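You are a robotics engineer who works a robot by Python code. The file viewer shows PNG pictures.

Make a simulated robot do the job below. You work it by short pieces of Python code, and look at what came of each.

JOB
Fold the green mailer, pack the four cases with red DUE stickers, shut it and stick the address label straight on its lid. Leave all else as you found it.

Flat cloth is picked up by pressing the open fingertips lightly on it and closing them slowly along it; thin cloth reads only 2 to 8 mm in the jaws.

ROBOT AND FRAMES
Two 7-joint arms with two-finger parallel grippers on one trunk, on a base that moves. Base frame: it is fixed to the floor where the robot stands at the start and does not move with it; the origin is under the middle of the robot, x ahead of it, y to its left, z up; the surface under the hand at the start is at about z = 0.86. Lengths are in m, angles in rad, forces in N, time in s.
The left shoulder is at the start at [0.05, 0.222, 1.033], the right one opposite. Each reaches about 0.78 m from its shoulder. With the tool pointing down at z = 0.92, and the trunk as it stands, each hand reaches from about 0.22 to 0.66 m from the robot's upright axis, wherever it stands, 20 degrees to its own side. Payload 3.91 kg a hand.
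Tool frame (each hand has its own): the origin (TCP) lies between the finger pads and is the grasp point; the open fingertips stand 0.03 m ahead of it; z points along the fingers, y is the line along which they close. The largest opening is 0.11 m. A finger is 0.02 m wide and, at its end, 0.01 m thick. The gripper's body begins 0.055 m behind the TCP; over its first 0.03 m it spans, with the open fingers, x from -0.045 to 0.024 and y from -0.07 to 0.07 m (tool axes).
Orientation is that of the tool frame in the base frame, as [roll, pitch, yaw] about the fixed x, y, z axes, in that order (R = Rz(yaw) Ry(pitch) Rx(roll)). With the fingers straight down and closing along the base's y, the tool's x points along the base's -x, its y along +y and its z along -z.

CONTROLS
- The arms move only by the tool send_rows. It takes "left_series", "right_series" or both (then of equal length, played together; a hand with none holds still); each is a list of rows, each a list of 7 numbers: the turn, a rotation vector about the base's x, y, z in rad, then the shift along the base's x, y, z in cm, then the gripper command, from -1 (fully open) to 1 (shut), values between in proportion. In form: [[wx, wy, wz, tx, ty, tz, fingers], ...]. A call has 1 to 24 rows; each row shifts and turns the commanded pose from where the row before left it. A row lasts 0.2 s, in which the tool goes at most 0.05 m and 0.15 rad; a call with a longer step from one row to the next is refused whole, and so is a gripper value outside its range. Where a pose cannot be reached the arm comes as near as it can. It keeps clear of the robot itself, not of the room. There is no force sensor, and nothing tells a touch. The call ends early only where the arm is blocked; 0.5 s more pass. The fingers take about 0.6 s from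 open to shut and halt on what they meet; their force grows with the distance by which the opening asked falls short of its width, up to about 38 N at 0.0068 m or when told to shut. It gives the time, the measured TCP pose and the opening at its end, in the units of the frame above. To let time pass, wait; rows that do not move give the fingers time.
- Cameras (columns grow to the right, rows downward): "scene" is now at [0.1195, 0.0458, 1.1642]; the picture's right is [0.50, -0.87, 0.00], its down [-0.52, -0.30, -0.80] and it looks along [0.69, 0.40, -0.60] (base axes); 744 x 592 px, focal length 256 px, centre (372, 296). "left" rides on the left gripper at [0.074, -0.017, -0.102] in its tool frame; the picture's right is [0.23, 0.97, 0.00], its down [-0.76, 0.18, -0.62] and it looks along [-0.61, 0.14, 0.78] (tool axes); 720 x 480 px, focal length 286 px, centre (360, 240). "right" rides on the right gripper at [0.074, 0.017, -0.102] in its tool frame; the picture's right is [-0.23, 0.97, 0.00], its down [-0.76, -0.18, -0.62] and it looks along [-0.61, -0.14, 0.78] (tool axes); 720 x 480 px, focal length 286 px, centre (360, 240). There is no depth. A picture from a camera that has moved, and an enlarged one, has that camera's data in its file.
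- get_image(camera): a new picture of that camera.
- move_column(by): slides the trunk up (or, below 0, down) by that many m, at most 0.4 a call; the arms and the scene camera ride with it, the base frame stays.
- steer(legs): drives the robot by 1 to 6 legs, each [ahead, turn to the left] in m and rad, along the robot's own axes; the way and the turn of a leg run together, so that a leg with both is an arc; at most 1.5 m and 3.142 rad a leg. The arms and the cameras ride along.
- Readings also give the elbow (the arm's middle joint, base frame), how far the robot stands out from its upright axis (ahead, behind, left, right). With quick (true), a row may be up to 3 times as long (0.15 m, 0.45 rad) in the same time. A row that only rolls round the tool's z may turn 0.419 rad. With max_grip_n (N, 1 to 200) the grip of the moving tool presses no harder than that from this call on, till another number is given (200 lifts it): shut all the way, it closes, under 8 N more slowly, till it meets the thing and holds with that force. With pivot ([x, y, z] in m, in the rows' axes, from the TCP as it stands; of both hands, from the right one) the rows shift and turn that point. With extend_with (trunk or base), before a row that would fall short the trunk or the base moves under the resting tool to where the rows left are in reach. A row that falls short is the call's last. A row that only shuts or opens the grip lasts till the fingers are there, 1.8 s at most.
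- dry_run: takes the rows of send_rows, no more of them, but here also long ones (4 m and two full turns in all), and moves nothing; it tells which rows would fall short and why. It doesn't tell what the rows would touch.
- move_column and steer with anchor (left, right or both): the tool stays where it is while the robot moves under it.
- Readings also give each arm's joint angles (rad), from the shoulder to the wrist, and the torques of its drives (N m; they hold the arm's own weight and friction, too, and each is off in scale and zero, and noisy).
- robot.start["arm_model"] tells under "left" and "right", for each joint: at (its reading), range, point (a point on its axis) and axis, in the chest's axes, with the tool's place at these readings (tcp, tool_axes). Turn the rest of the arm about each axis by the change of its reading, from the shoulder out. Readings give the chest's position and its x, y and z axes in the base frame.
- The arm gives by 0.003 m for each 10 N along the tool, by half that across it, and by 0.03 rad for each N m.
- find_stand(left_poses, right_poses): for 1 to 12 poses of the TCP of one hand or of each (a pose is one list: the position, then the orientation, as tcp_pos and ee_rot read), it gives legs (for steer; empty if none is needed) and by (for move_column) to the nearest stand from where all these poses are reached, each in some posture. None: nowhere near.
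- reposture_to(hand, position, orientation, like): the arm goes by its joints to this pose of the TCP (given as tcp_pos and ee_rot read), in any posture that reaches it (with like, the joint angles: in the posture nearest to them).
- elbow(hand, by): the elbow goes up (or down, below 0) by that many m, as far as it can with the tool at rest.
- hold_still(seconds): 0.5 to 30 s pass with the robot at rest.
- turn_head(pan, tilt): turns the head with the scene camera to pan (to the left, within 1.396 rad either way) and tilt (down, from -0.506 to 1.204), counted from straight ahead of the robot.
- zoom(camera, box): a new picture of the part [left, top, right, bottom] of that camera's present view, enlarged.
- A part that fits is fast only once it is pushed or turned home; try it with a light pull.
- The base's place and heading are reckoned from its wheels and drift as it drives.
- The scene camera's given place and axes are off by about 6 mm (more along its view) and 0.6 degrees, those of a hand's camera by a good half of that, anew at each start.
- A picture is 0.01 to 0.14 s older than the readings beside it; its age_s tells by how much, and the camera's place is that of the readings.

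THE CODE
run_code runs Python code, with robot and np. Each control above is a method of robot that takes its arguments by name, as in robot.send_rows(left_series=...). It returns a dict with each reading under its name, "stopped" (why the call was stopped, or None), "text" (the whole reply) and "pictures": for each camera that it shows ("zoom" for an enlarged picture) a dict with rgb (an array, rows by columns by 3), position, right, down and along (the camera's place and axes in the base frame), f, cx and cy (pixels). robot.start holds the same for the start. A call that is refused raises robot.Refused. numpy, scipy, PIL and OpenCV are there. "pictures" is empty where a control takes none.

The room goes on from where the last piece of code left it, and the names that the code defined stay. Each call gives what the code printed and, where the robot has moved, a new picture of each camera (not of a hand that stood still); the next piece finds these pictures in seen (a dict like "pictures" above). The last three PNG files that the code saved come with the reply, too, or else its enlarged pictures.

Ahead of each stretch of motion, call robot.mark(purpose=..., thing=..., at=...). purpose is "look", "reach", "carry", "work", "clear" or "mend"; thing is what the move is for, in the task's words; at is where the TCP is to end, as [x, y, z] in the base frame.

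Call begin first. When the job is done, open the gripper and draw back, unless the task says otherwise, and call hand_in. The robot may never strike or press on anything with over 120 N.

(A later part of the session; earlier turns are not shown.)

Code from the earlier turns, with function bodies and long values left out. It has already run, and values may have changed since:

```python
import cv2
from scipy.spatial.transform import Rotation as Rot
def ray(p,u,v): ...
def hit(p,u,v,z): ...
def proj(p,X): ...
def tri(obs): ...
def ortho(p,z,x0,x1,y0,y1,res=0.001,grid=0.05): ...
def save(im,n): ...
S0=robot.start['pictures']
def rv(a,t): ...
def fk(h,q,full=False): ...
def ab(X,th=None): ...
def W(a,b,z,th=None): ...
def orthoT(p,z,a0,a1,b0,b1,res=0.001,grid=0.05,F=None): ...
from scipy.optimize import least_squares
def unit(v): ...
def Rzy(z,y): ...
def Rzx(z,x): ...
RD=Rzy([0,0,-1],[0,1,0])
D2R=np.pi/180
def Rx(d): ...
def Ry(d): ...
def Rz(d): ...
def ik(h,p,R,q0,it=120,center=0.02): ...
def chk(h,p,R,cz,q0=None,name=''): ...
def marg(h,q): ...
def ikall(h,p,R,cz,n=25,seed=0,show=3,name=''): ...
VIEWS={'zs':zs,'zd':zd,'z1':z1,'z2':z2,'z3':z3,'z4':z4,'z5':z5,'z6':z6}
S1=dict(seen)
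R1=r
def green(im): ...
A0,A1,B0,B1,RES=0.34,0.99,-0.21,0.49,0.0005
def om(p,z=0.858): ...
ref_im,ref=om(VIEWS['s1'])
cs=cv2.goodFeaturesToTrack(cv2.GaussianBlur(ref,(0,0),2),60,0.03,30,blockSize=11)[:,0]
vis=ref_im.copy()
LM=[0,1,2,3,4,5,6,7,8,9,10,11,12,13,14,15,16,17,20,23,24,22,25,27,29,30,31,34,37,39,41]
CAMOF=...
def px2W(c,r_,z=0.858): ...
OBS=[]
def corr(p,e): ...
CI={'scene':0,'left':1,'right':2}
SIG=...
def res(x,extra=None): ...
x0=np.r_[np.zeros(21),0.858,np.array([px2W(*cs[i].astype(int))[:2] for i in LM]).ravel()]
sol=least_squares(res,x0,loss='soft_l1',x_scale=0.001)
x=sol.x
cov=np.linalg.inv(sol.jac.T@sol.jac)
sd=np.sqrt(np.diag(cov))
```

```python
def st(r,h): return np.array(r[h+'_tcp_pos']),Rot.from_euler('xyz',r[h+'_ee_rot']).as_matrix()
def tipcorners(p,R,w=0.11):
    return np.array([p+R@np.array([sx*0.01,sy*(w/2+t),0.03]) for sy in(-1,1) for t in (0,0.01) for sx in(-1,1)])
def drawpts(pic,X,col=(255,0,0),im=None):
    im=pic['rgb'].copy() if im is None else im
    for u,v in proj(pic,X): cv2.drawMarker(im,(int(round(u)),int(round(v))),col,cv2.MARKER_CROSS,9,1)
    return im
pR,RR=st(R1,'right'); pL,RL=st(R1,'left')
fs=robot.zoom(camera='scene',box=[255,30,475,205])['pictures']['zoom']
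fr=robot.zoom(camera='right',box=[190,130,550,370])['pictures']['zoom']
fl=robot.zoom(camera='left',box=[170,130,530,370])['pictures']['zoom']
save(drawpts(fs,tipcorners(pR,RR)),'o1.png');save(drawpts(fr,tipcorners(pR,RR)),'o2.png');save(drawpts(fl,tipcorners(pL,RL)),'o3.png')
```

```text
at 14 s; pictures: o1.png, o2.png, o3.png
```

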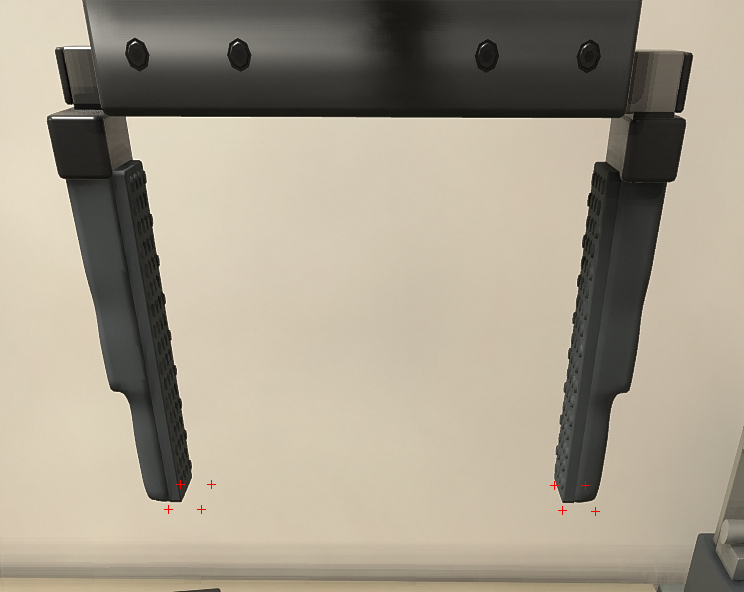

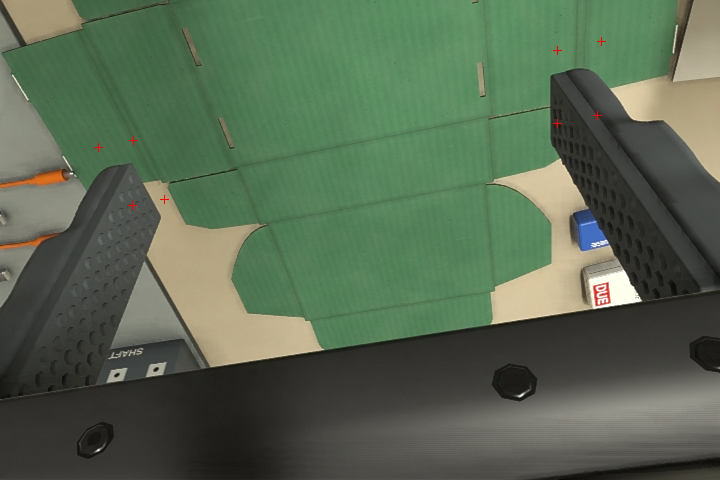

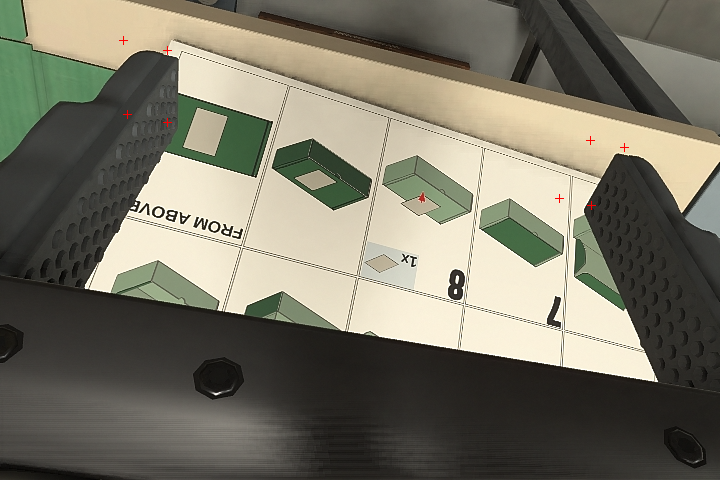

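```python
def green(im):
    f=cv2.GaussianBlur(im,(0,0),0.7).astype(np.float32); g=f[...,1]-np.maximum(f[...,0],f[...,2])
    return np.clip((g-4)/20,0,1)
ref_im,ref=om(VIEWS['s1'])
def match(n,p,lms,s=36,thr=0.75):
    im,g=om(p); valid=(im.sum(-1)>0).astype(np.float32); raw=[]
    for i in lms:
        c,r_=cs[i].astype(int); h=24
        T=ref[r_-h:r_+h+1,c-h:c+h+1]; y0,x0=max(r_-h-s,0),max(c-h-s,0); I=g[y0:r_+h+s+1,x0:c+h+s+1]
        m=cv2.matchTemplate(I,T,cv2.TM_CCOEFF_NORMED); _,mx,_,(x,y)=cv2.minMaxLoc(m)
        if mx<thr or x==0 or y==0 or x==m.shape[1]-1 or y==m.shape[0]-1: continue
        dx=0.5*(m[y,x-1]-m[y,x+1])/(m[y,x-1]-2*m[y,x]+m[y,x+1]); dy=0.5*(m[y-1,x]-m[y+1,x])/(m[y-1,x]-2*m[y,x]+m[y+1,x])
        cc,rr=x0+x+dx+h,y0+y+dy+h
        if valid[int(rr)-h:int(rr)+h,int(cc)-h:int(cc)+h].min()<1: continue
        raw.append((i,cc,rr,c,r_))
    if len(raw)>=5:
        a_=np.array([[x[3],x[4]] for x in raw],np.float32); b_=np.array([[x[1],x[2]] for x in raw],np.float32)
        M,inl=cv2.estimateAffine2D(a_,b_,ransacReprojThreshold=4); raw=[x for x,j in zip(raw,inl[:,0]) if j]
    print(n,[(x[0],round(x[1]-x[3]),round(x[2]-x[4])) for x in raw][:12])
    return [(n,i,proj(p,px2W(cc,rr))) for i,cc,rr,c,r_ in raw]
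ALLOW={'z5':[4,5,6,9,12,15,22,25],'z6':[0,1,5,6,9,23,25,41],'l1':[4,5,6,7,9,14,22,25,30,39,41]}
OBS=[]
for n in CAMOF: OBS+=match(n,VIEWS[n],ALLOW.get(n,LM),56 if n=='zd' else 36)
FO=[('scene',fs,pR,RR,[(1,1,182,501),(-1,1,192,478),(1,-1,563,502),(-1,-1,555,479)]),
    ('right',fr,pR,RR,[(1,1,551,74),(-1,1,552,147),(1,-1,132,164),(-1,-1,161,218)]),
    ('left',fl,pL,RL,[(1,-1,178,56),(-1,-1,178,130),(1,1,614,155),(-1,1,585,206)])]
SO=[('scene',fs,pR,RR,[(137,55),(239,54),(486,55),(588,56)]),('right',S1['right'],pR,RR,[(547,307),(447,321),(237,350),(163,360)]),('left',S1['left'],pL,RL,[(595,366),(512,354),(279,319),(166,302)])]
def perp(pc,u,v,X):
    d=X-pc['position']; return (proj(pc,X)-[u,v])*(d@pc['along'])/pc['f']
def extra(E,x):
    g=x[-7:]; out=[]
    for c,pic,p,R,o in FO:
        pc=corr(pic,E[c])
        for sx,sy,u,v in o: out+=list(perp(pc,u,v,p+R@np.array([sx*g[0],sy*g[1],g[2]]))/(0.0008 if c=='scene' else 0.0005))
    for c,pic,p,R,o in SO:
        pc=corr(pic,E[c])
        for y,(u,v) in zip([g[5],g[4],-g[4],-g[5]],o): out+=list(perp(pc,u,v,p+R@np.array([g[3],y,g[6]]))/(0.0008 if c=='scene' else 0.0005))
    out+=list((g[:3]-[0.01,0.0555,0.0295])/[0.0007,0.0005,0.0007]); return out
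x0=np.r_[np.zeros(21),0.858,np.array([px2W(*cs[i].astype(int))[:2] for i in LM]).ravel(),0.01,0.055,0.03,0.024,0.03,0.055,-0.065]
sol=least_squares(res,x0,loss='soft_l1',x_scale=0.001,args=(extra,))
x=sol.x; cov=np.linalg.inv(sol.jac.T@sol.jac); sd=np.sqrt(np.diag(cov))
for c,i in CI.items(): print(c,x[6*i:6*i+6],sd[6*i:6*i+6])
print('odo',x[18:21],'z',x[21],sd[21],'rms mm',np.sqrt(np.mean(sol.fun[:2*len(OBS)]**2))*0.5,x[-7:]); print(np.round(sol.fun[-51:],1))
```

```text
zs [(0, 5, 1), (1, 5, 2), (2, 7, 0), (3, 7, 0), (4, -2, -7), (5, 0, -6), (6, 0, -5), (7, 2, -7), (8, 1, -9), (9, 2, -7), (13, 10, 1), (14, 4, -9)]
zd [(0, -2, -22), (3, 0, -26), (5, -15, -30), (8, -17, -38), (9, -14, -34), (13, 6, -27), (15, -24, -40), (16, 10, -26), (20, 1, -29), (23, -2, -19), (22, -21, -25), (25, -17, -27)]
z4 [(0, 13, -12), (10, 12, -9), (11, 12, -7), (13, 17, -8), (16, 15, -7), (23, 13, -11), (31, 17, -8)]
z5 [(6, 12, -10), (9, 15, -10), (15, 14, -20)]
z6 [(0, 6, -2), (6, 12, -10), (41, 7, -7)]
s1 [(0, 0, 0), (1, 0, 0), (2, 0, 0), (3, 0, 0), (4, 0, 0), (5, 0, 0), (6, 0, 0), (7, 0, 0), (8, 0, 0), (9, 0, 0), (10, 0, 0), (11, 0, 0)]
r1 [(0, 12, -15), (1, 12, -13), (2, 12, -10), (3, 12, -12), (4, 21, -15), (5, 19, -13), (6, 18, -14), (7, 19, -9), (9, 19, -11), (10, 10, -16), (11, 9, -15), (12, 24, -15)]
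l1 [(4, 7, -4), (22, 7, -6), (25, 1, -3)]
R0 [(0, 14, -11), (10, 12, -8), (13, 17, -6), (14, 25, -8), (16, 16, -7), (23, 13, -10), (24, 11, -9), (30, 29, -4), (31, 17, -6)]
scene [ 0.0027 -0.0034  0.0066 -0.0026  0.0021 -0.0018] [0.0003 0.0006 0.0004 0.0007 0.0006 0.0006]
left [-0.0024 -0.0018  0.0007  0.0019 -0.0121 -0.0078] [0.0003 0.0006 0.0007 0.0016 0.0016 0.0012]
right [ 0.0003 -0.0044 -0.0065  0.001   0.0024  0.0003] [0.0003 0.0006 0.0006 0.001  0.0009 0.0007]
odo [-0.0029  0.0021 -0.0114] z 0.8656132839815487 0.0009424297260612572 rms mm 0.29507165197946683 [ 0.0098  0.0564  0.0287  0.0245  0.0253  0.0461 -0.0666]
[-0.6  0.5 -0.3 -0.4 -0.4  1.  -0.6  0.1  0.3  2.  -0.2 -1.2  0.5 -0.1  0.7  0.2 -0.2  1.  -0.5 -0.4  0.3 -1.3 -1.8  2.4 -0.1 -0.4 -0.1  0.1  0.1  0.3  0.1
  0.2  0.3  1.  -0.1  0.7 -0.2  0.3 -0.6  0.3 -0.3 -0.7  0.  -0.7  0.1 -0.3  0.4 -0.1 -0.2  1.7 -1.2]
at 14 s; pictures: none, as the robot has not moved
```

```python
ECAL={c:x[6*i:6*i+6].copy() for c,i in CI.items()}; ZTOP=x[21]; XSOL=x.copy()
LP={i:x[22+2*k:24+2*k] for k,i in enumerate(LM)}
def cal(p,c): return corr(p,ECAL[c])
cen=np.mean([LP[i] for i in(0,1,2,3,5,6,7,9)],0); lv=np.mean([LP[i] for i in(5,6,7,9)],0)-np.mean([LP[i] for i in(0,1,2,3)],0)
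BX=dict(o=np.r_[cen,ZTOP-0.003],th=np.arctan2(lv[1],lv[0])-np.pi/2); print(BX,np.degrees(BX['th']),np.linalg.norm(lv))
def Bw(u,v,w):
    c,s=np.cos(BX['th']),np.sin(BX['th']); o=BX['o']
    return np.array([o[0]+c*u-s*v,o[1]+s*u+c*v,o[2]+w])
def RB(): return rv([0,0,1],BX['th'])
def toB(X): return (np.asarray(X)-BX['o'])@RB()
im=orthoT(cal(VIEWS['s1'],'scene'),0.003,-0.2,0.42,-0.32,0.32,0.0005,0.02,F=Bw); save(im,'o1.png')
print('chest in box frame',toB(R1['chest position']))
def toChest(r,p,R):
    C=np.array(r['chest axes']).T; C=Rot.from_matrix(C).as_matrix(); return C.T@(p-np.array(r['chest position'])),C.T@R
def ikall(h,p,R,r,n=16,seed=0,show=3,name=''):
    rng=np.random.default_rng(seed); out=[]; pc,Rc=toChest(r,p,R)
    for k in range(n):
        q0=np.array([rng.uniform(0,1.8),rng.uniform(0.2,1.2),-rng.uniform(0,1.8),rng.uniform(0.8,2.2),rng.uniform(-2.5,2.5),rng.uniform(-1.7,1.7),rng.uniform(-2.5,2.5)])
        q,ep,er=ik(h,pc,Rc,q0,it=70,center=0.05)
        if ep<0.002 and er<0.02 and not any(np.abs(q-o).max()<0.5 for o in out): out.append(q)
    out.sort(key=lambda q:-marg(h,q))
    for q in out[:show]: print('%-12s'%name,h[0],np.round(q,2),'marg %.2f'%marg(h,q),'elbow',np.round(fk(h,q,True)[2][3],2))
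    if not out and show: print(name,'none')
    return out
def fkW(h,q,r):
    pos,Rt,P,A=fk(h,q,True); C=Rot.from_matrix(np.array(r['chest axes']).T).as_matrix(); c=np.array(r['chest position'])
    return C@pos+c,C@Rt,P@C.T+c
pL1,RL1=Bw(-0.03,0.06,0.10),RB()@RD
RSH=Ry(-35)@RD
pR1,RR1=Bw(-0.21,-0.08,0.07),RB()@RSH
qL=ikall('left',pL1,RL1,R1,name='L',show=5); qR=ikall('right',pR1,RR1,R1,name='R',show=5)
```

```text
{'o': array([0.4933, 0.2518, 0.8626]), 'th': np.float64(0.26957046666195117)} 15.445250021101863 0.23409172565972303
chest in box frame [-0.5158  0.0199  0.3217]
L            l [ 1.6   0.29 -1.73  1.4  -1.51  1.43 -2.03] marg 0.57 elbow [0.34 0.29 0.01]
L            l [ 1.57  0.29 -1.67  1.4   1.59 -1.47  1.11] marg 0.54 elbow [ 0.34  0.29 -0.  ]
R none
at 14 s; pictures: o1.png
```

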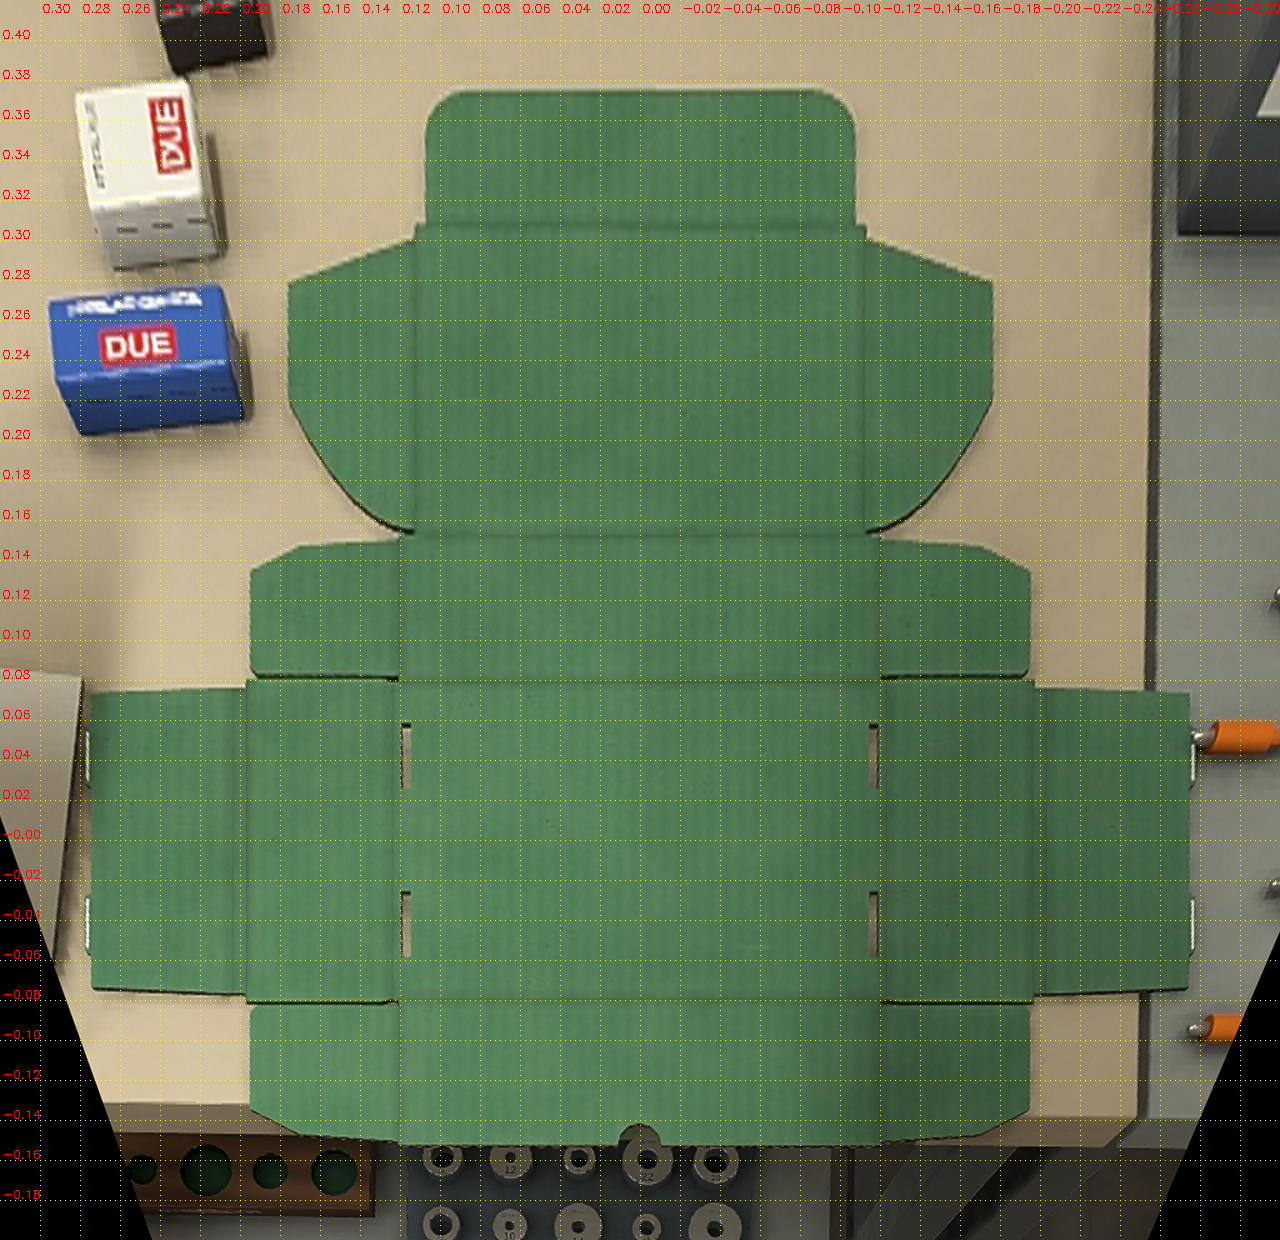

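```python
RSH=Ry(-30)@RD
pR1,RR1=Bw(-0.195,-0.085,0.04),RB()@RSH
qR=ikall('right',pR1,RR1,R1,name='R',show=5,n=24)
def jpath(h,q0,q1,r,n=10):
    for s in np.linspace(0,1,n+1):
        p,R,P=fkW(h,np.array(q0)+(q1-np.array(q0))*s,r)
        print('%.1f'%s,'tcp',np.round(toB(p),3),'z',np.round(R[:,2]@RB(),2),'elb',np.round(toB(P[3]),2))
qRr=[q for q in qR if q[5]<0][0]; qLr=[q for q in qL if q[5]<0][0]
jpath('right',R1['right_joint angles'],qRr,R1); print(); jpath('left',R1['left_joint angles'],qLr,R1)
```

```text
R            r [ 1.46  0.58 -2.02  2.43 -2.52  1.53 -1.14] marg 0.08 elbow [ 0.31 -0.37 -0.04]
R            r [-0.16 -0.04 -0.53  2.43 -0.37 -1.82  0.32] marg 0.08 elbow [ 0.02 -0.2  -0.3 ]
R            r [ 1.2   0.65 -1.77  2.43  0.54 -1.65  1.81] marg 0.08 elbow [ 0.28 -0.39 -0.09]
R            r [-0.11  0.04 -0.57  2.43  2.83  1.85 -2.73] marg 0.03 elbow [ 0.03 -0.22 -0.3 ]
0.0 tcp [-0.113  0.024  0.362] z [ 0.  0. -1.] elb [-0.19 -0.22  0.42]
0.1 tcp [-0.148  0.109  0.323] z [-0.2   0.4  -0.89] elb [-0.17 -0.22  0.37]
0.2 tcp [-0.191  0.172  0.33 ] z [-0.4   0.72 -0.57] elb [-0.17 -0.22  0.31]
0.3 tcp [-0.213  0.203  0.372] z [-0.45  0.89 -0.11] elb [-0.18 -0.21  0.25]
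0.4 tcp [-0.197  0.197  0.418] z [-0.28  0.9   0.35] elb [-0.2  -0.21  0.19]
0.5 tcp [-0.149  0.162  0.438] z [0.08 0.77 0.63] elb [-0.23 -0.2   0.14]
0.6 tcp [-0.088  0.108  0.411] z [0.51 0.57 0.65] elb [-0.27 -0.2   0.1 ]
0.7 tcp [-0.046  0.048  0.336] z [0.85 0.35 0.39] elb [-0.32 -0.19  0.06]
0.8 tcp [-0.045 -0.007  0.23 ] z [ 0.99  0.17 -0.04] elb [-0.38 -0.19  0.04]
0.9 tcp [-0.097 -0.052  0.122] z [ 0.86  0.05 -0.51] elb [-0.44 -0.18  0.03]
1.0 tcp [-0.195 -0.085  0.04 ] z [ 0.5   0.   -0.87] elb [-0.5  -0.18  0.03]

0.0 tcp [-0.221  0.436  0.309] z [-0.  0. -1.] elb [-0.47  0.53  0.38]
0.1 tcp [-0.199  0.434  0.27 ] z [ 0.01 -0.16 -0.99] elb [-0.45  0.54  0.34]
0.2 tcp [-0.172  0.417  0.232] z [-0.   -0.29 -0.96] elb [-0.43  0.54  0.3 ]
0.3 tcp [-0.142  0.385  0.198] z [-0.03 -0.38 -0.92] elb [-0.4   0.53  0.27]
0.4 tcp [-0.113  0.341  0.17 ] z [-0.07 -0.44 -0.89] elb [-0.36  0.51  0.25]
0.5 tcp [-0.089  0.288  0.149] z [-0.11 -0.46 -0.88] elb [-0.32  0.49  0.24]
0.6 tcp [-0.07   0.231  0.133] z [-0.15 -0.43 -0.89] elb [-0.28  0.46  0.24]
0.7 tcp [-0.057  0.176  0.121] z [-0.17 -0.37 -0.91] elb [-0.24  0.43  0.25]
0.8 tcp [-0.049  0.127  0.111] z [-0.16 -0.27 -0.95] elb [-0.21  0.39  0.26]
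0.9 tcp [-0.041  0.088  0.104] z [-0.11 -0.14 -0.98] elb [-0.19  0.35  0.29]
1.0 tcp [-0.03  0.06  0.1 ] z [ 0. -0. -1.] elb [-0.17  0.31  0.32]
at 14 s; pictures: none, as the robot has not moved
```

```python
CMD={'left':[pL.copy(),RL.copy(),-1.0],'right':[pR.copy(),RR.copy(),-1.0]}
LAST={'r':R1}
def gw(w): return float(np.clip(1-w/0.055,-1,1))
def seg(a,b,n,ease=True):
    # a,b: [p,R,g]; n poses, a excluded
    dr=Rot.from_matrix(b[1]@a[1].T).as_rotvec(); out=[]
    for k in range(1,n+1):
        s=k/n
        if ease: s=0.5*s+0.5*(3*s*s-2*s**3)
        out.append([a[0]+(b[0]-a[0])*s,Rot.from_rotvec(dr*s).as_matrix()@a[1],a[2]+(b[2]-a[2])*s])
    return out
def nrows(a,b,v=0.036,w=0.11):
    return max(1,int(np.ceil(max(np.linalg.norm(b[0]-a[0])/v,np.linalg.norm(Rot.from_matrix(b[1]@a[1].T).as_rotvec())/w))))
def line(a,b,v=0.036,w=0.11,n=None,ease=True): return seg(a,b,max(n or 0,nrows(a,b,v,w)),ease)
def spline(wps,v=0.04,w=0.125,n=None,rnd=0.35):
    # flowing path through/near waypoints (corners rounded), resampled at even pace
    dense=[wps[0]]
    for a,b in zip(wps[:-1],wps[1:]): dense+=seg(a,b,max(2,nrows(a,b,0.002,0.007)),False)
    P=np.array([d[0] for d in dense]); k=int(rnd*40)
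    if k>0 and len(P)>2*k+2 and len(wps)>2:
        Q=P.copy()
        for i in range(len(P)):
            m=min(k,i,len(P)-1-i); Q[i]=P[i-m:i+m+1].mean(0)
        dense=[[q,d[1],d[2]] for q,d in zip(Q,dense)]
    c=np.r_[0,np.cumsum([max(np.linalg.norm(b[0]-a[0])/v,np.linalg.norm(Rot.from_matrix(b[1]@a[1].T).as_rotvec())/w,abs(b[2]-a[2])/0.8,1e-6) for a,b in zip(dense[:-1],dense[1:])])]
    N=max(n or 0,int(np.ceil(c[-1]*1.12))); out=[]
    for j in range(1,N+1):
        s=j/N; s=0.75*s+0.25*(3*s*s-2*s**3); t=s*c[-1]; i=min(np.searchsorted(c,t,side='right')-1,len(dense)-2); f=(t-c[i])/(c[i+1]-c[i])
        a,b=dense[i],dense[i+1]
        out.append([a[0]+(b[0]-a[0])*f,Rot.from_rotvec(Rot.from_matrix(b[1]@a[1].T).as_rotvec()*f).as_matrix()@a[1],a[2]+(b[2]-a[2])*f])
    return out
def torows(a,poses):
    rows=[]
    for b in poses:
        rows.append([float(t) for t in np.r_[Rot.from_matrix(b[1]@a[1].T).as_rotvec(),(b[0]-a[0])*100,np.clip(b[2],-1,1)]]); a=b
    return rows
def PB(u,v,w,R=RD,g=1.0): return [Bw(u,v,w),RB()@R,g]
def pad(L,R):
    if L and R:
        n=max(len(L),len(R)); L=L+[L[-1]]*(n-len(L)); R=R+[R[-1]]*(n-len(R))
    return L,R
def dry(L=None,R=None):
    L,R=pad(L,R); n=len(L or R); k=int(np.ceil(n/24)); kw={}
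    for h,P in(('left',L),('right',R)):
        if P:
            Q=P[k-1::k]
            if (n%k): Q=Q+[P[-1]]
            kw[h+'_series']=torows(CMD[h],Q)
    r=robot.dry_run(**kw); print(r['text']); return r
def rep(r=None):
    r=r or LAST['r']
    for h in('left','right'):
        p,R=st(r,h); e=(p-CMD[h][0])@RB(); er=Rot.from_matrix(R@CMD[h][1].T).as_rotvec()@RB()
        print(h[0],'B',np.round(toB(p),4),'err mm',np.round(e*1000,1),'rot',np.round(er,3),'w',r[h+'_grip_width'],'q',np.round(r[h+'_joint angles'],2),'tq',r[h+'_joint torques'])
def go(L=None,R=None,quiet=False,**kw):
    L,R=pad(L,R); n=len(L or R); m=int(np.ceil(n/np.ceil(n/24)))
    for i in range(0,n,m):
        k=dict(kw)
        for h,P in(('left',L),('right',R)):
            if P: k[h+'_series']=torows(CMD[h],P[i:i+m])
        r=robot.send_rows(**k); LAST['r']=r
        for h,P in(('left',L),('right',R)):
            if P: CMD[h]=[t.copy() if hasattr(t,'copy') else t for t in P[i:i+m][-1]]
        if r['stopped']:
            print('STOPPED',r['stopped']); print(r['text']); rep(r); raise RuntimeError('stopped')
    if not quiet: rep(r)
    return r
def sync(h):
    p,R=st(LAST['r'],h); CMD[h]=[p,R,CMD[h][2]]
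def mark(purpose,thing,pose): robot.mark(purpose=purpose,thing=thing,at=[float(t) for t in pose[0]])
Lr=PB(-0.03,0.06,0.10,RD,gw(0.07)); Rr=PB(-0.19,-0.085,0.03,RSH,gw(0.03))
Lp=spline([CMD['left'],PB(-0.17,0.25,0.2,RD,gw(0.09)),Lr]); Rp=spline([CMD['right'],PB(-0.15,-0.07,0.2,Ry(-12)@RD,gw(0.07)),Rr])
print(len(Lp),len(Rp)); r=dry(Lp,Rp); print({k:v for k,v in r.items() if k!='text'})
```

```text
14 11
left hand would fall short: row 11, 12, 13, 14 (row 11: joint 1, 2 at its end (1 is at the shoulder); short by 0.025 m and 0.0 rad; another posture of the arm reaches the last pose; with extend_with the robot looks for a place from which the rows are in reach)
{'stopped': None, 'left hand would fall short': 'row 11, 12, 13, 14 (row 11: joint 1, 2 at its end (1 is at the shoulder); short by 0.025 m and 0.0 rad; another posture of the arm reaches the last pose; with extend_with the robot looks for a place from which the rows are in reach)', 'pictures': {}}
at 14 s; pictures: scene
```

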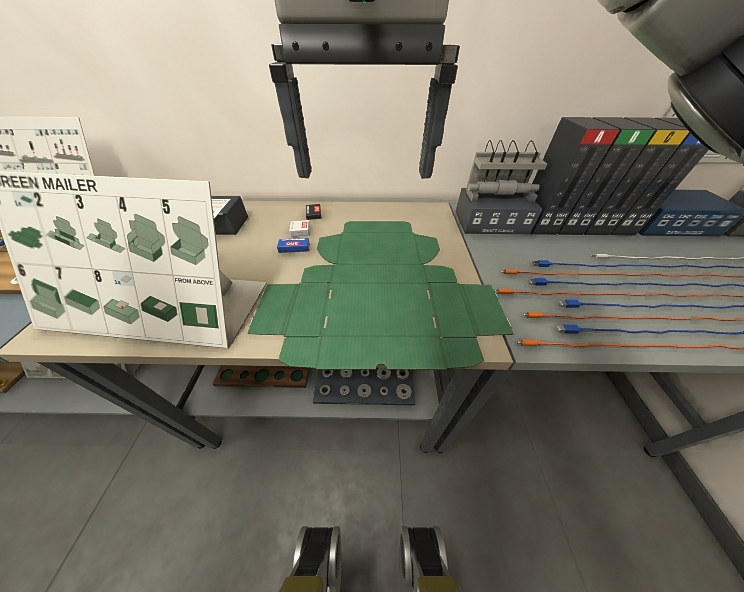

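```python
def eul(R): return [float(t) for t in Rot.from_matrix(R).as_euler('xyz')]
def repost(h,pose,like):
    r=robot.reposture_to(hand=h,position=[float(t) for t in pose[0]],orientation=eul(pose[1]),like=[float(t) for t in like]); LAST['r']=r
    CMD[h]=[pose[0].copy(),pose[1].copy(),CMD[h][2]]; print(r['stopped']); rep(r); return r
mark('reach','front wall of the green mailer',Rr); go(R=Rp)
mark('reach','base of the green mailer, to hold it down',Lr); repost('left',Lr,qLr)
```

```text
l B [-0.2215  0.4379  0.3088] err mm [0.  0.1 0. ] rot [0. 0. 0.] w 0.1098 q [ 0.38  1.73  0.13  1.97  1.94 -1.97  0.45] tq [4.07, 9.01, 8.55, -1.86, 0.09, 0.09, 0.01]
r B [-0.1898 -0.0855  0.0282] err mm [ 0.2 -0.5 -1.8] rot [ 0.001  0.003 -0.001] w 0.0302 q [ 1.41  0.59 -2.03  2.39 -2.57  1.5  -1.16] tq [9.94, -0.61, 3.91, 2.66, -0.46, 0.27, -0.06]
None
l B [-0.0296  0.0608  0.1   ] err mm [ 0.4  0.8 -0. ] rot [-0.003 -0.001 -0.002] w 0.1098 q [ 1.52  0.29 -1.62  1.4   1.53 -1.49  1.11] tq [11.54, -0.07, 10.31, 0.14, 0.26, 0.01, -0.04]
r B [-0.1896 -0.0856  0.0286] err mm [ 0.4 -0.6 -1.4] rot [0.001 0.003 0.001] w 0.0302 q [ 1.42  0.59 -2.04  2.39 -2.57  1.5  -1.16] tq [10.14, -0.4, 3.97, 2.68, -0.33, 0.16, -0.12]
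at 20 s; pictures: scene, right, left
```

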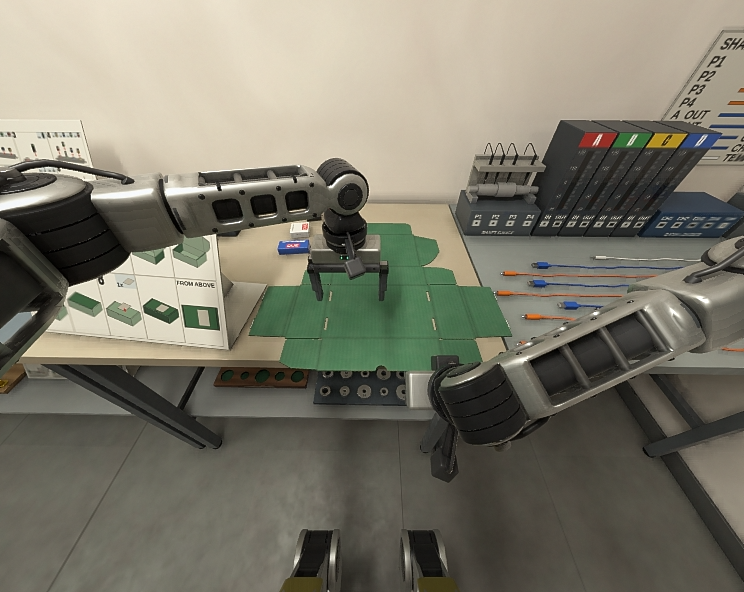

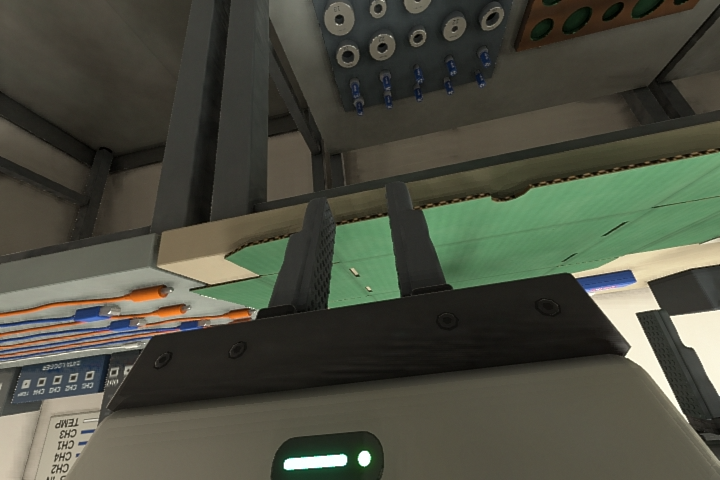

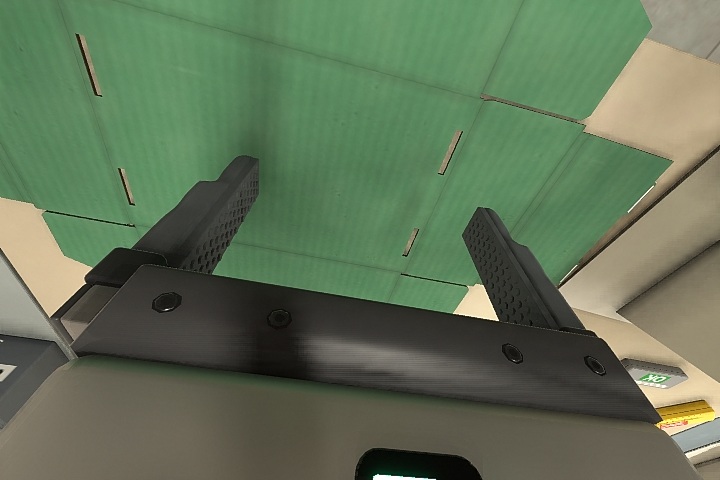

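```python
G=dict(d=0.0785,H=0.074,ev=0.120,el=0.075,sv=0.1235,sH=0.073,strip=0.0065,iH=0.0715,lid=0.154,lv=0.112,fl=0.064,tk=0.068,tv=0.107,t=0.003)
ANG=dict(front=0,back=0,lid=0,tuck=0,eFL=0,eFR=0,eBL=0,eBR=0,sL=0,sR=0,tL=0,tR=0,iL=0,iR=0,fL=0,fR=0)
def hinge(T,p,ax,deg):
    R=rv(ax,deg*D2R); M=np.eye(4); M[:3,:3]=R; M[:3,3]=np.array(p)-R@np.array(p); return T@M
def panels(A=None,T0=None):
    a=dict(ANG); a.update(A or {}); g=G; t=g['t']; I=np.eye(4) if T0 is None else T0; out={}
    def put(n,T,poly): P=np.array([[u,v,t,1] for u,v in poly]); out[n]=(P@T.T)[:,:3]
    d,H=g['d'],g['H']
    put('base',I,[(-d,-g['sv']),(d,-g['sv']),(d,g['sv']),(-d,g['sv'])])
    TF=hinge(I,[-d,0,t],[0,1,0],a['front']); TB=hinge(I,[d,0,t],[0,-1,0],a['back'])
    put('front',TF,[(-d,-g['ev']),(-d-H,-g['ev']),(-d-H,g['ev']),(-d,g['ev'])]); put('back',TB,[(d,-g['ev']),(d+H,-g['ev']),(d+H,g['ev']),(d,g['ev'])])
    TL=hinge(TB,[d+H,0,t],[0,-1,0],a['lid']); l0=d+H; l1=l0+g['lid']
    put('lid',TL,[(l0,-g['lv']),(l1,-g['lv']),(l1,g['lv']),(l0,g['lv'])])
    TT=hinge(TL,[l1,0,t],[0,-1,0],a['tuck']); tv=g['tv']; l2=l1+g['tk']
    put('tuck',TT,[(l1,-tv),(l2-0.02,-tv),(l2-0.006,-tv+0.006),(l2,-tv+0.02),(l2,tv-0.02),(l2-0.006,tv-0.006),(l2-0.02,tv),(l1,tv)])
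    for s,S in((1,'L'),(-1,'R')):
        for k,(f,T) in dict(F=(-1,TF),B=(1,TB)).items():
            TE=hinge(T,[0,s*g['ev'],t],[s,0,0],a['e'+k+S]); e0=g['ev']; e1=e0+g['el']
            put('e'+k+S,TE,[(f*(d+.003),s*e0),(f*(d+.003),s*e1),(f*0.135,s*e1),(f*0.147,s*0.17),(f*0.150,s*e0)])
        v0=g['sv']; v1=v0+g['sH']; v2=v1+g['strip']; v3=v2+g['iH']
        TS=hinge(I,[0,s*v0,t],[s,0,0],a['s'+S]); put('s'+S,TS,[(-.08,s*v0),(-.08,s*v1),(.08,s*v1),(.08,s*v0)])
        T2=hinge(TS,[0,s*v1,t],[s,0,0],a['t'+S]); put('t'+S,T2,[(-.076,s*v1),(-.076,s*v2),(.076,s*v2),(.076,s*v1)])
        T3=hinge(T2,[0,s*v2,t],[s,0,0],a['i'+S]); put('i'+S,T3,[(-.076,s*v2),(-.0735,s*v3),(.0735,s*v3),(.076,s*v2)])
        TD=hinge(TL,[0,s*g['lv'],t],[s,0,0],a['f'+S])
        put('f'+S,TD,[(0.154,s*.112),(0.158,s*.125),(0.170,s*.14),(0.193,s*.16),(0.22,s*.176),(0.279,s*.176),(0.300,s*.112)])
        for j,f in enumerate((-1,1)): put('slot'+S+str(j),I,[(f*.026,s*.1145),(f*.058,s*.1145),(f*.058,s*.1195),(f*.026,s*.1195)])
    return out
def B2W(P): return np.asarray(P)@RB().T+BX['o']
def overlay(pic,cam,A=None,T0=None,name=None,sc=1,only=None,rot=False):
    pc=cal(pic,cam); im=cv2.resize(pic['rgb'],None,fx=sc,fy=sc,interpolation=cv2.INTER_CUBIC) if sc!=1 else pic['rgb'].copy()
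    for n,P in panels(A,T0).items():
        if only and n not in only: continue
        Pw=B2W(P)
        for p,q in zip(Pw,np.roll(Pw,1,0)):
            m=max(2,int(np.linalg.norm(p-q)/0.004)); X=p+(q-p)*np.linspace(0,1,m)[:,None]; X=X[(X-pc['position'])@pc['along']>0.02]
            for u,v in (proj(pc,X)+0.5)*sc-0.5:
                if 0<=u<im.shape[1] and 0<=v<im.shape[0]: cv2.circle(im,(int(round(u)),int(round(v))),1,(255,0,255),-1)
    if rot: im=np.ascontiguousarray(im[::-1,::-1])
    if name: save(im,name)
    return im
S2=dict(seen); R2=LAST['r']; print(R2['chest position'],R1['chest position'])
overlay(S2['left'],'left',name='o1.png',sc=1.7); overlay(S2['right'],'right',name='o2.png',sc=1.7)
zz=robot.zoom(camera='scene',box=[240,180,530,410])['pictures']['zoom']; overlay(zz,'scene',name='o3.png',sc=1.5);
```

```text
[-0.0077, 0.1359, 1.1909] [-0.0091, 0.1337, 1.1843]
at 20 s; pictures: o1.png, o2.png, o3.png
```

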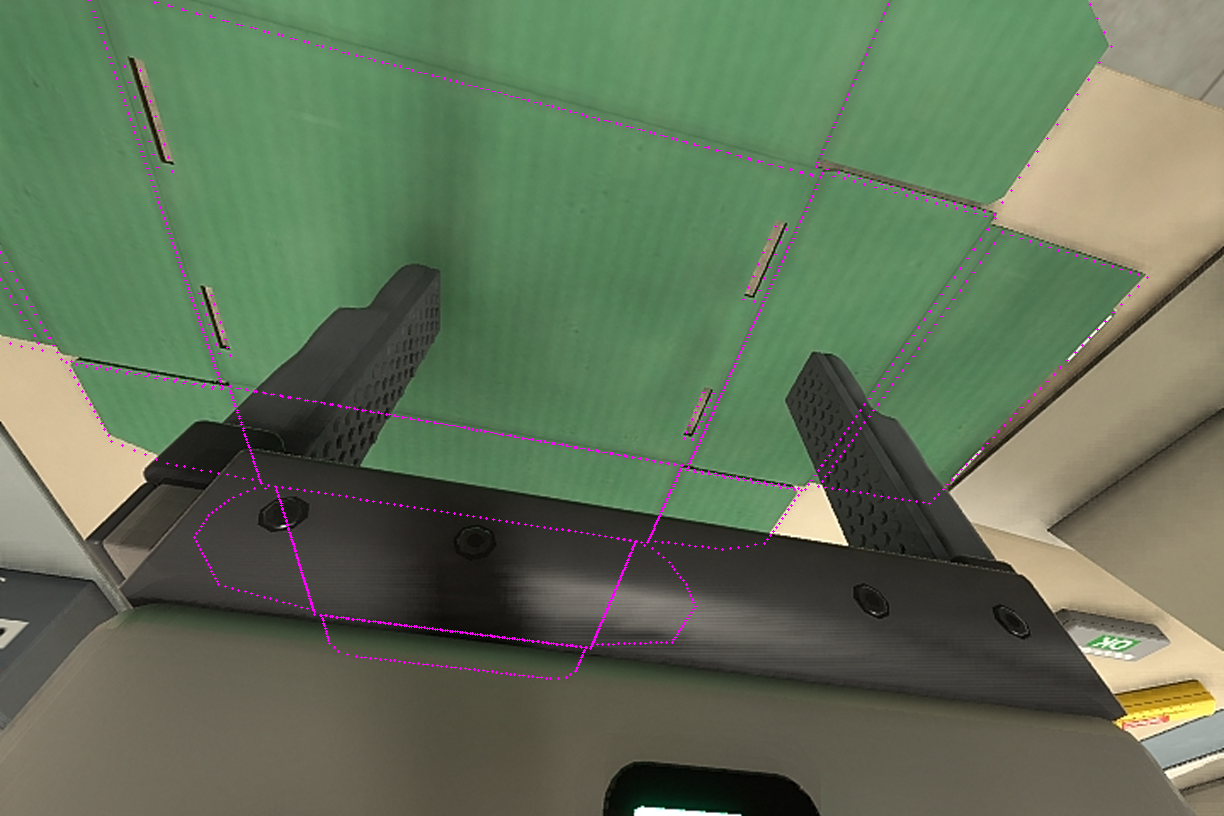

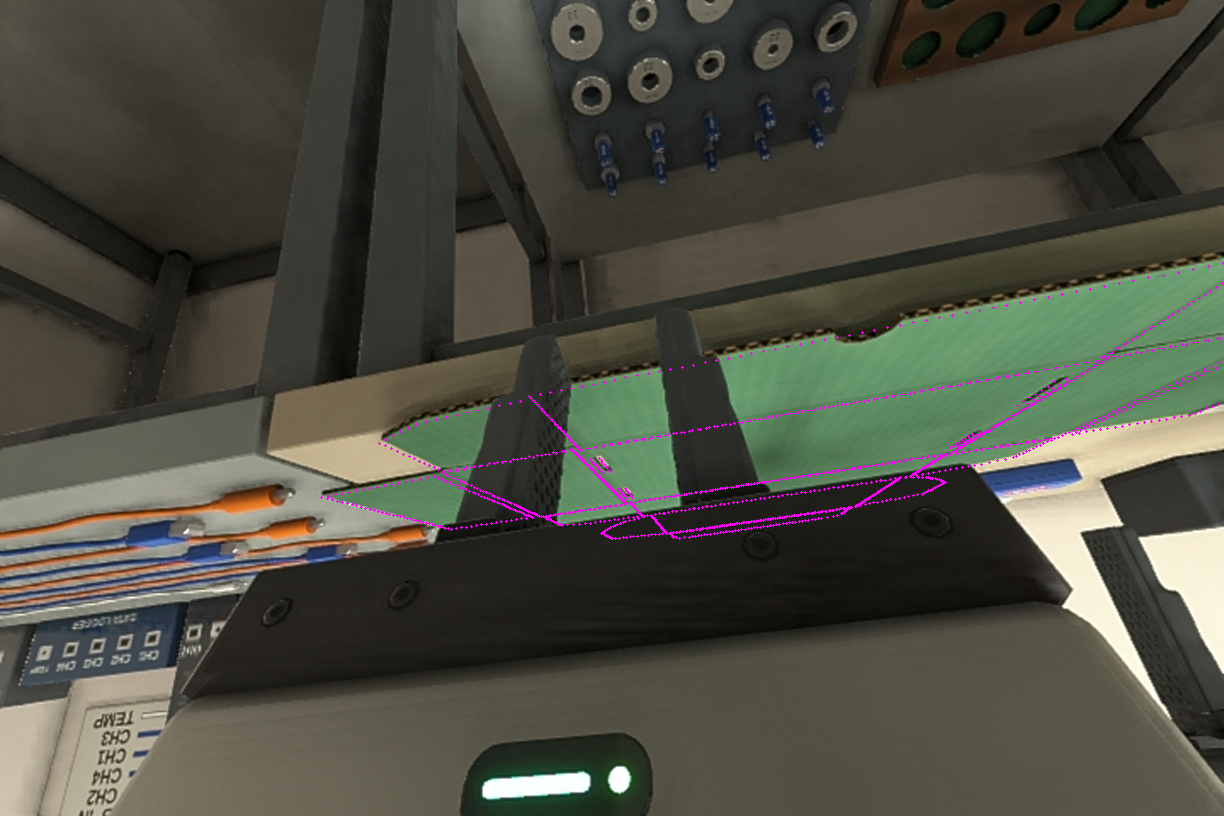

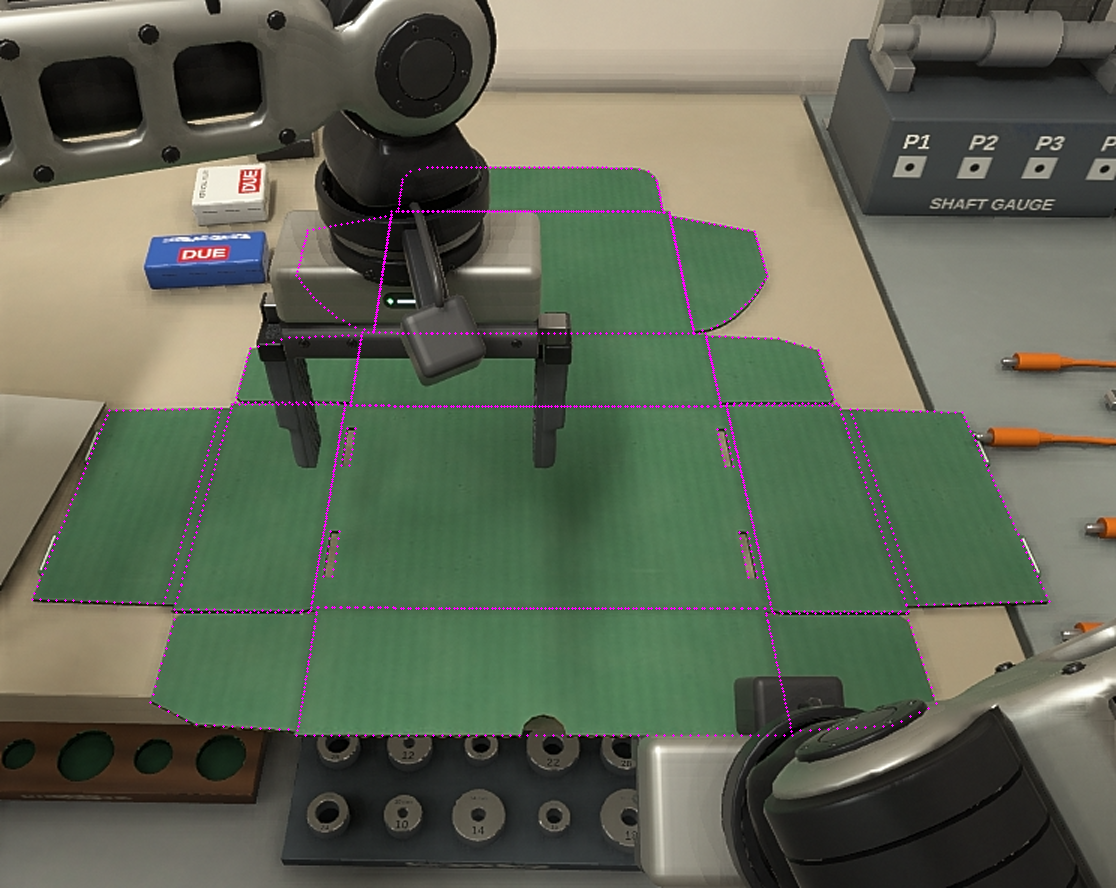

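```python
Lh=PB(-0.03,0.06,0.030,RD,gw(0.07))
mark('work','hold the base of the green mailer down',Lh)
P=line(CMD['left'],PB(-0.03,0.06,0.04,RD,gw(0.07)),v=0.02)+line(PB(-0.03,0.06,0.04,RD,gw(0.07)),Lh,n=2)
go(L=P)
```

```text
l B [-0.0312  0.0584  0.03  ] err mm [-1.2 -1.6 -0. ] rot [-0.001  0.001 -0.002] w 0.0701 q [ 1.4   0.27 -1.67  1.34  1.44 -1.39  1.09] tq [10.99, -1.09, 9.29, 0.95, 0.03, 0.15, 0.04]
r B [-0.1896 -0.0856  0.0287] err mm [ 0.4 -0.6 -1.3] rot [0.001 0.003 0.001] w 0.0302 q [ 1.42  0.59 -2.04  2.39 -2.57  1.5  -1.16] tq [10.06, -0.06, 4.06, 2.57, -0.4, 0.16, -0.1]
at 21 s; pictures: scene, left
```

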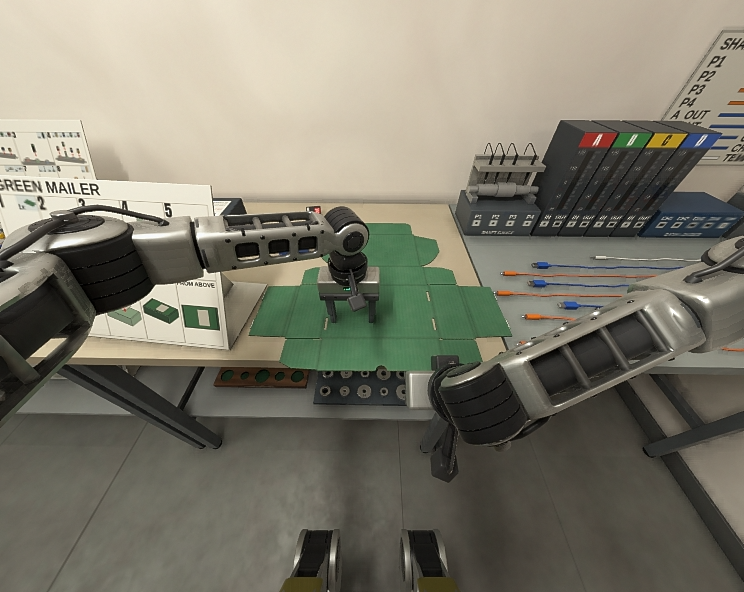

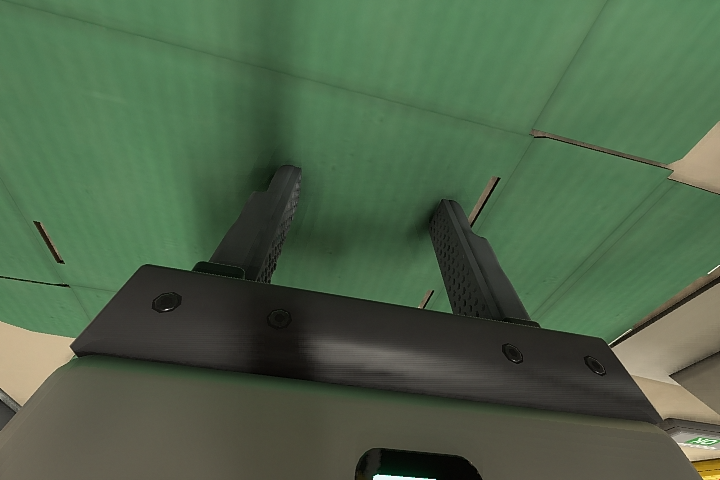

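```python
VIEWS['l2']=S2['left']; VIEWS['l3']=seen['left']; VIEWS['r2']=S2['right']; VIEWS['s2']=zz
Lh=PB(-0.03,0.06,0.027,RD,gw(0.07))
go(L=line(CMD['left'],Lh,n=1))
overlay(robot.get_image(camera='left')['pictures']['left'],'left',name='o1.png',sc=1.7);
```

```text
l B [-0.0313  0.0583  0.03  ] err mm [-1.3 -1.7  3. ] rot [-0.001 -0.001 -0.002] w 0.0701 q [ 1.4   0.26 -1.67  1.34  1.44 -1.39  1.09] tq [9.17, -1.27, 7.58, 0.34, -0.1, 0.37, -0.01]
r B [-0.1891 -0.0846  0.0289] err mm [ 0.9  0.4 -1.1] rot [0.001 0.003 0.001] w 0.0302 q [ 1.42  0.59 -2.04  2.39 -2.57  1.5  -1.16] tq [9.61, -0.24, 3.89, 2.3, -0.43, 0.13, -0.09]
at 22 s; pictures: scene, o1.png
```

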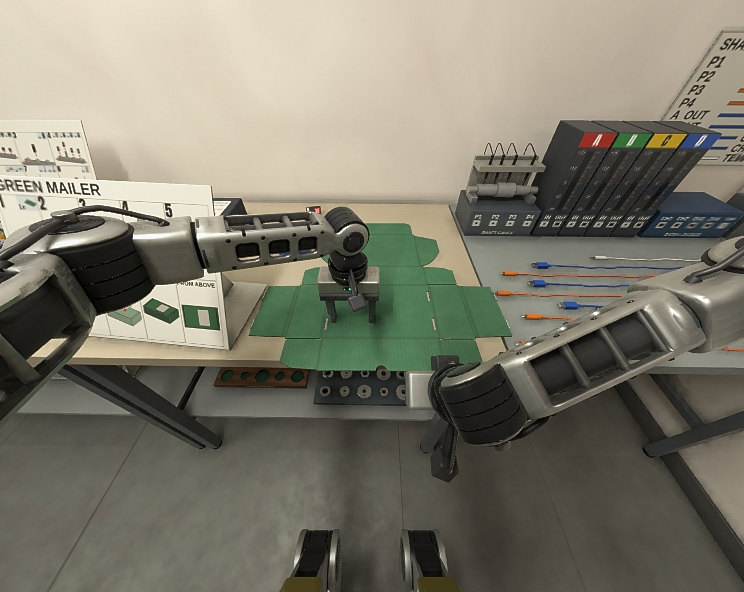

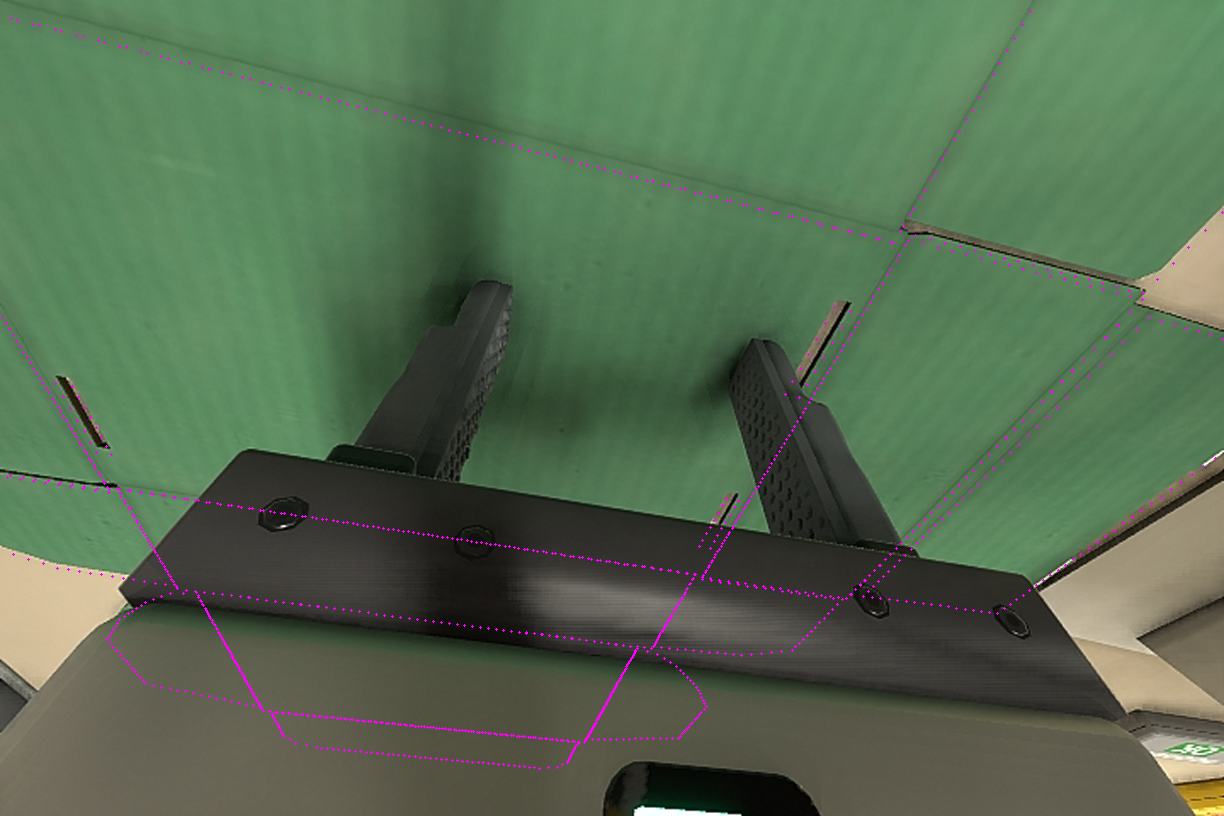

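```python
for n,c in(('l2','left'),('l3','left'),('s2','scene')):
    CAMOF[n]=(c,1)
OBS+=match('l2',VIEWS['l2'],[0,1,2,3,4,5,6,7,9,12,13,20,22,25,37],36,0.7)
OBS+=match('l3',VIEWS['l3'],[2,3,4,6,20,25],36,0.7)
OBS+=match('s2',VIEWS['s2'],[0,1,2,3,4,5,6,7,9,10,11,12,13,15,16,17,20,22,23,25,27,31,34,41],36,0.75)
def extra2(E,x): return extra(E,x)+[(0.8926-x[-5]-x[21])/0.0003]
sol=least_squares(res,XSOL,loss='soft_l1',x_scale=0.001,args=(extra2,)); x=sol.x
for c,i in CI.items(): print(c,x[6*i:6*i+6])
print('odo',x[18:21],'z',x[21],'rms mm',np.sqrt(np.mean(sol.fun[:2*len(OBS)]**2))*0.5,x[-7:])
ECAL={c:x[6*i:6*i+6].copy() for c,i in CI.items()}; ZTOP=x[21]; XSOL=x.copy(); LP0=LP
LP={i:x[22+2*k:24+2*k] for k,i in enumerate(LM)}
cen=np.mean([LP[i] for i in(0,1,2,3,5,6,7,9)],0); lv=np.mean([LP[i] for i in(5,6,7,9)],0)-np.mean([LP[i] for i in(0,1,2,3)],0)
print(cen-BX['o'][:2],np.linalg.norm(lv),np.linalg.norm(LP[11]-LP[12])/np.linalg.norm(LP0[11]-LP0[12]))
BX=dict(o=np.r_[cen,ZTOP-0.003],th=np.arctan2(lv[1],lv[0])-np.pi/2); print(BX); rep()
overlay(VIEWS['l3'],'left',name='o1.png',sc=1.5);overlay(VIEWS['r2'],'right',name='o2.png',sc=1.5);overlay(VIEWS['s2'],'scene',name='o3.png',sc=1.5);
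```

```text
l2 [(0, -2, 5), (1, -2, 6), (2, -1, 7), (3, -1, 6), (5, -4, 2), (6, -4, 4), (7, -4, 0), (9, -4, 1), (13, -3, 8), (25, -4, 4), (37, -5, 0)]
l3 [(3, 6, 1), (4, -16, 3), (25, -6, 4)]
s2 [(0, 0, 0), (1, 0, 1), (2, 0, 1), (3, 0, 0), (4, 0, 0), (5, 0, 0), (6, 0, 0), (7, 0, -1), (9, 0, 0), (10, 0, 0), (11, 0, 0), (12, 1, 0)]
scene [ 0.0025 -0.0026  0.0071 -0.0049  0.003  -0.0005]
left [-0.003  -0.0007  0.0019  0.0071 -0.0104 -0.0063]
right [ 0.0007 -0.0042 -0.0051  0.0051  0.0004  0.0011]
odo [-0.002   0.0024 -0.0114] z 0.8632217200360196 rms mm 0.363688199483391 [ 0.0097  0.0562  0.0294  0.023   0.0255  0.0465 -0.0653]
[-0.0007 -0.0004] 0.23431503933587167 1.0019405649615731
{'o': array([0.4927, 0.2514, 0.8602]), 'th': np.float64(0.2673712053501245)}
l B [-0.0307  0.0585  0.0324] err mm [-1.3 -1.7  3. ] rot [-0.001 -0.001 -0.002] w 0.0701 q [ 1.4   0.26 -1.67  1.34  1.44 -1.39  1.09] tq [9.17, -1.27, 7.58, 0.34, -0.1, 0.37, -0.01]
r B [-0.1882 -0.0848  0.0313] err mm [ 0.9  0.4 -1.1] rot [0.001 0.003 0.001] w 0.0302 q [ 1.42  0.59 -2.04  2.39 -2.57  1.5  -1.16] tq [9.61, -0.24, 3.89, 2.3, -0.43, 0.13, -0.09]
at 22 s; pictures: o1.png, o2.png, o3.png
```

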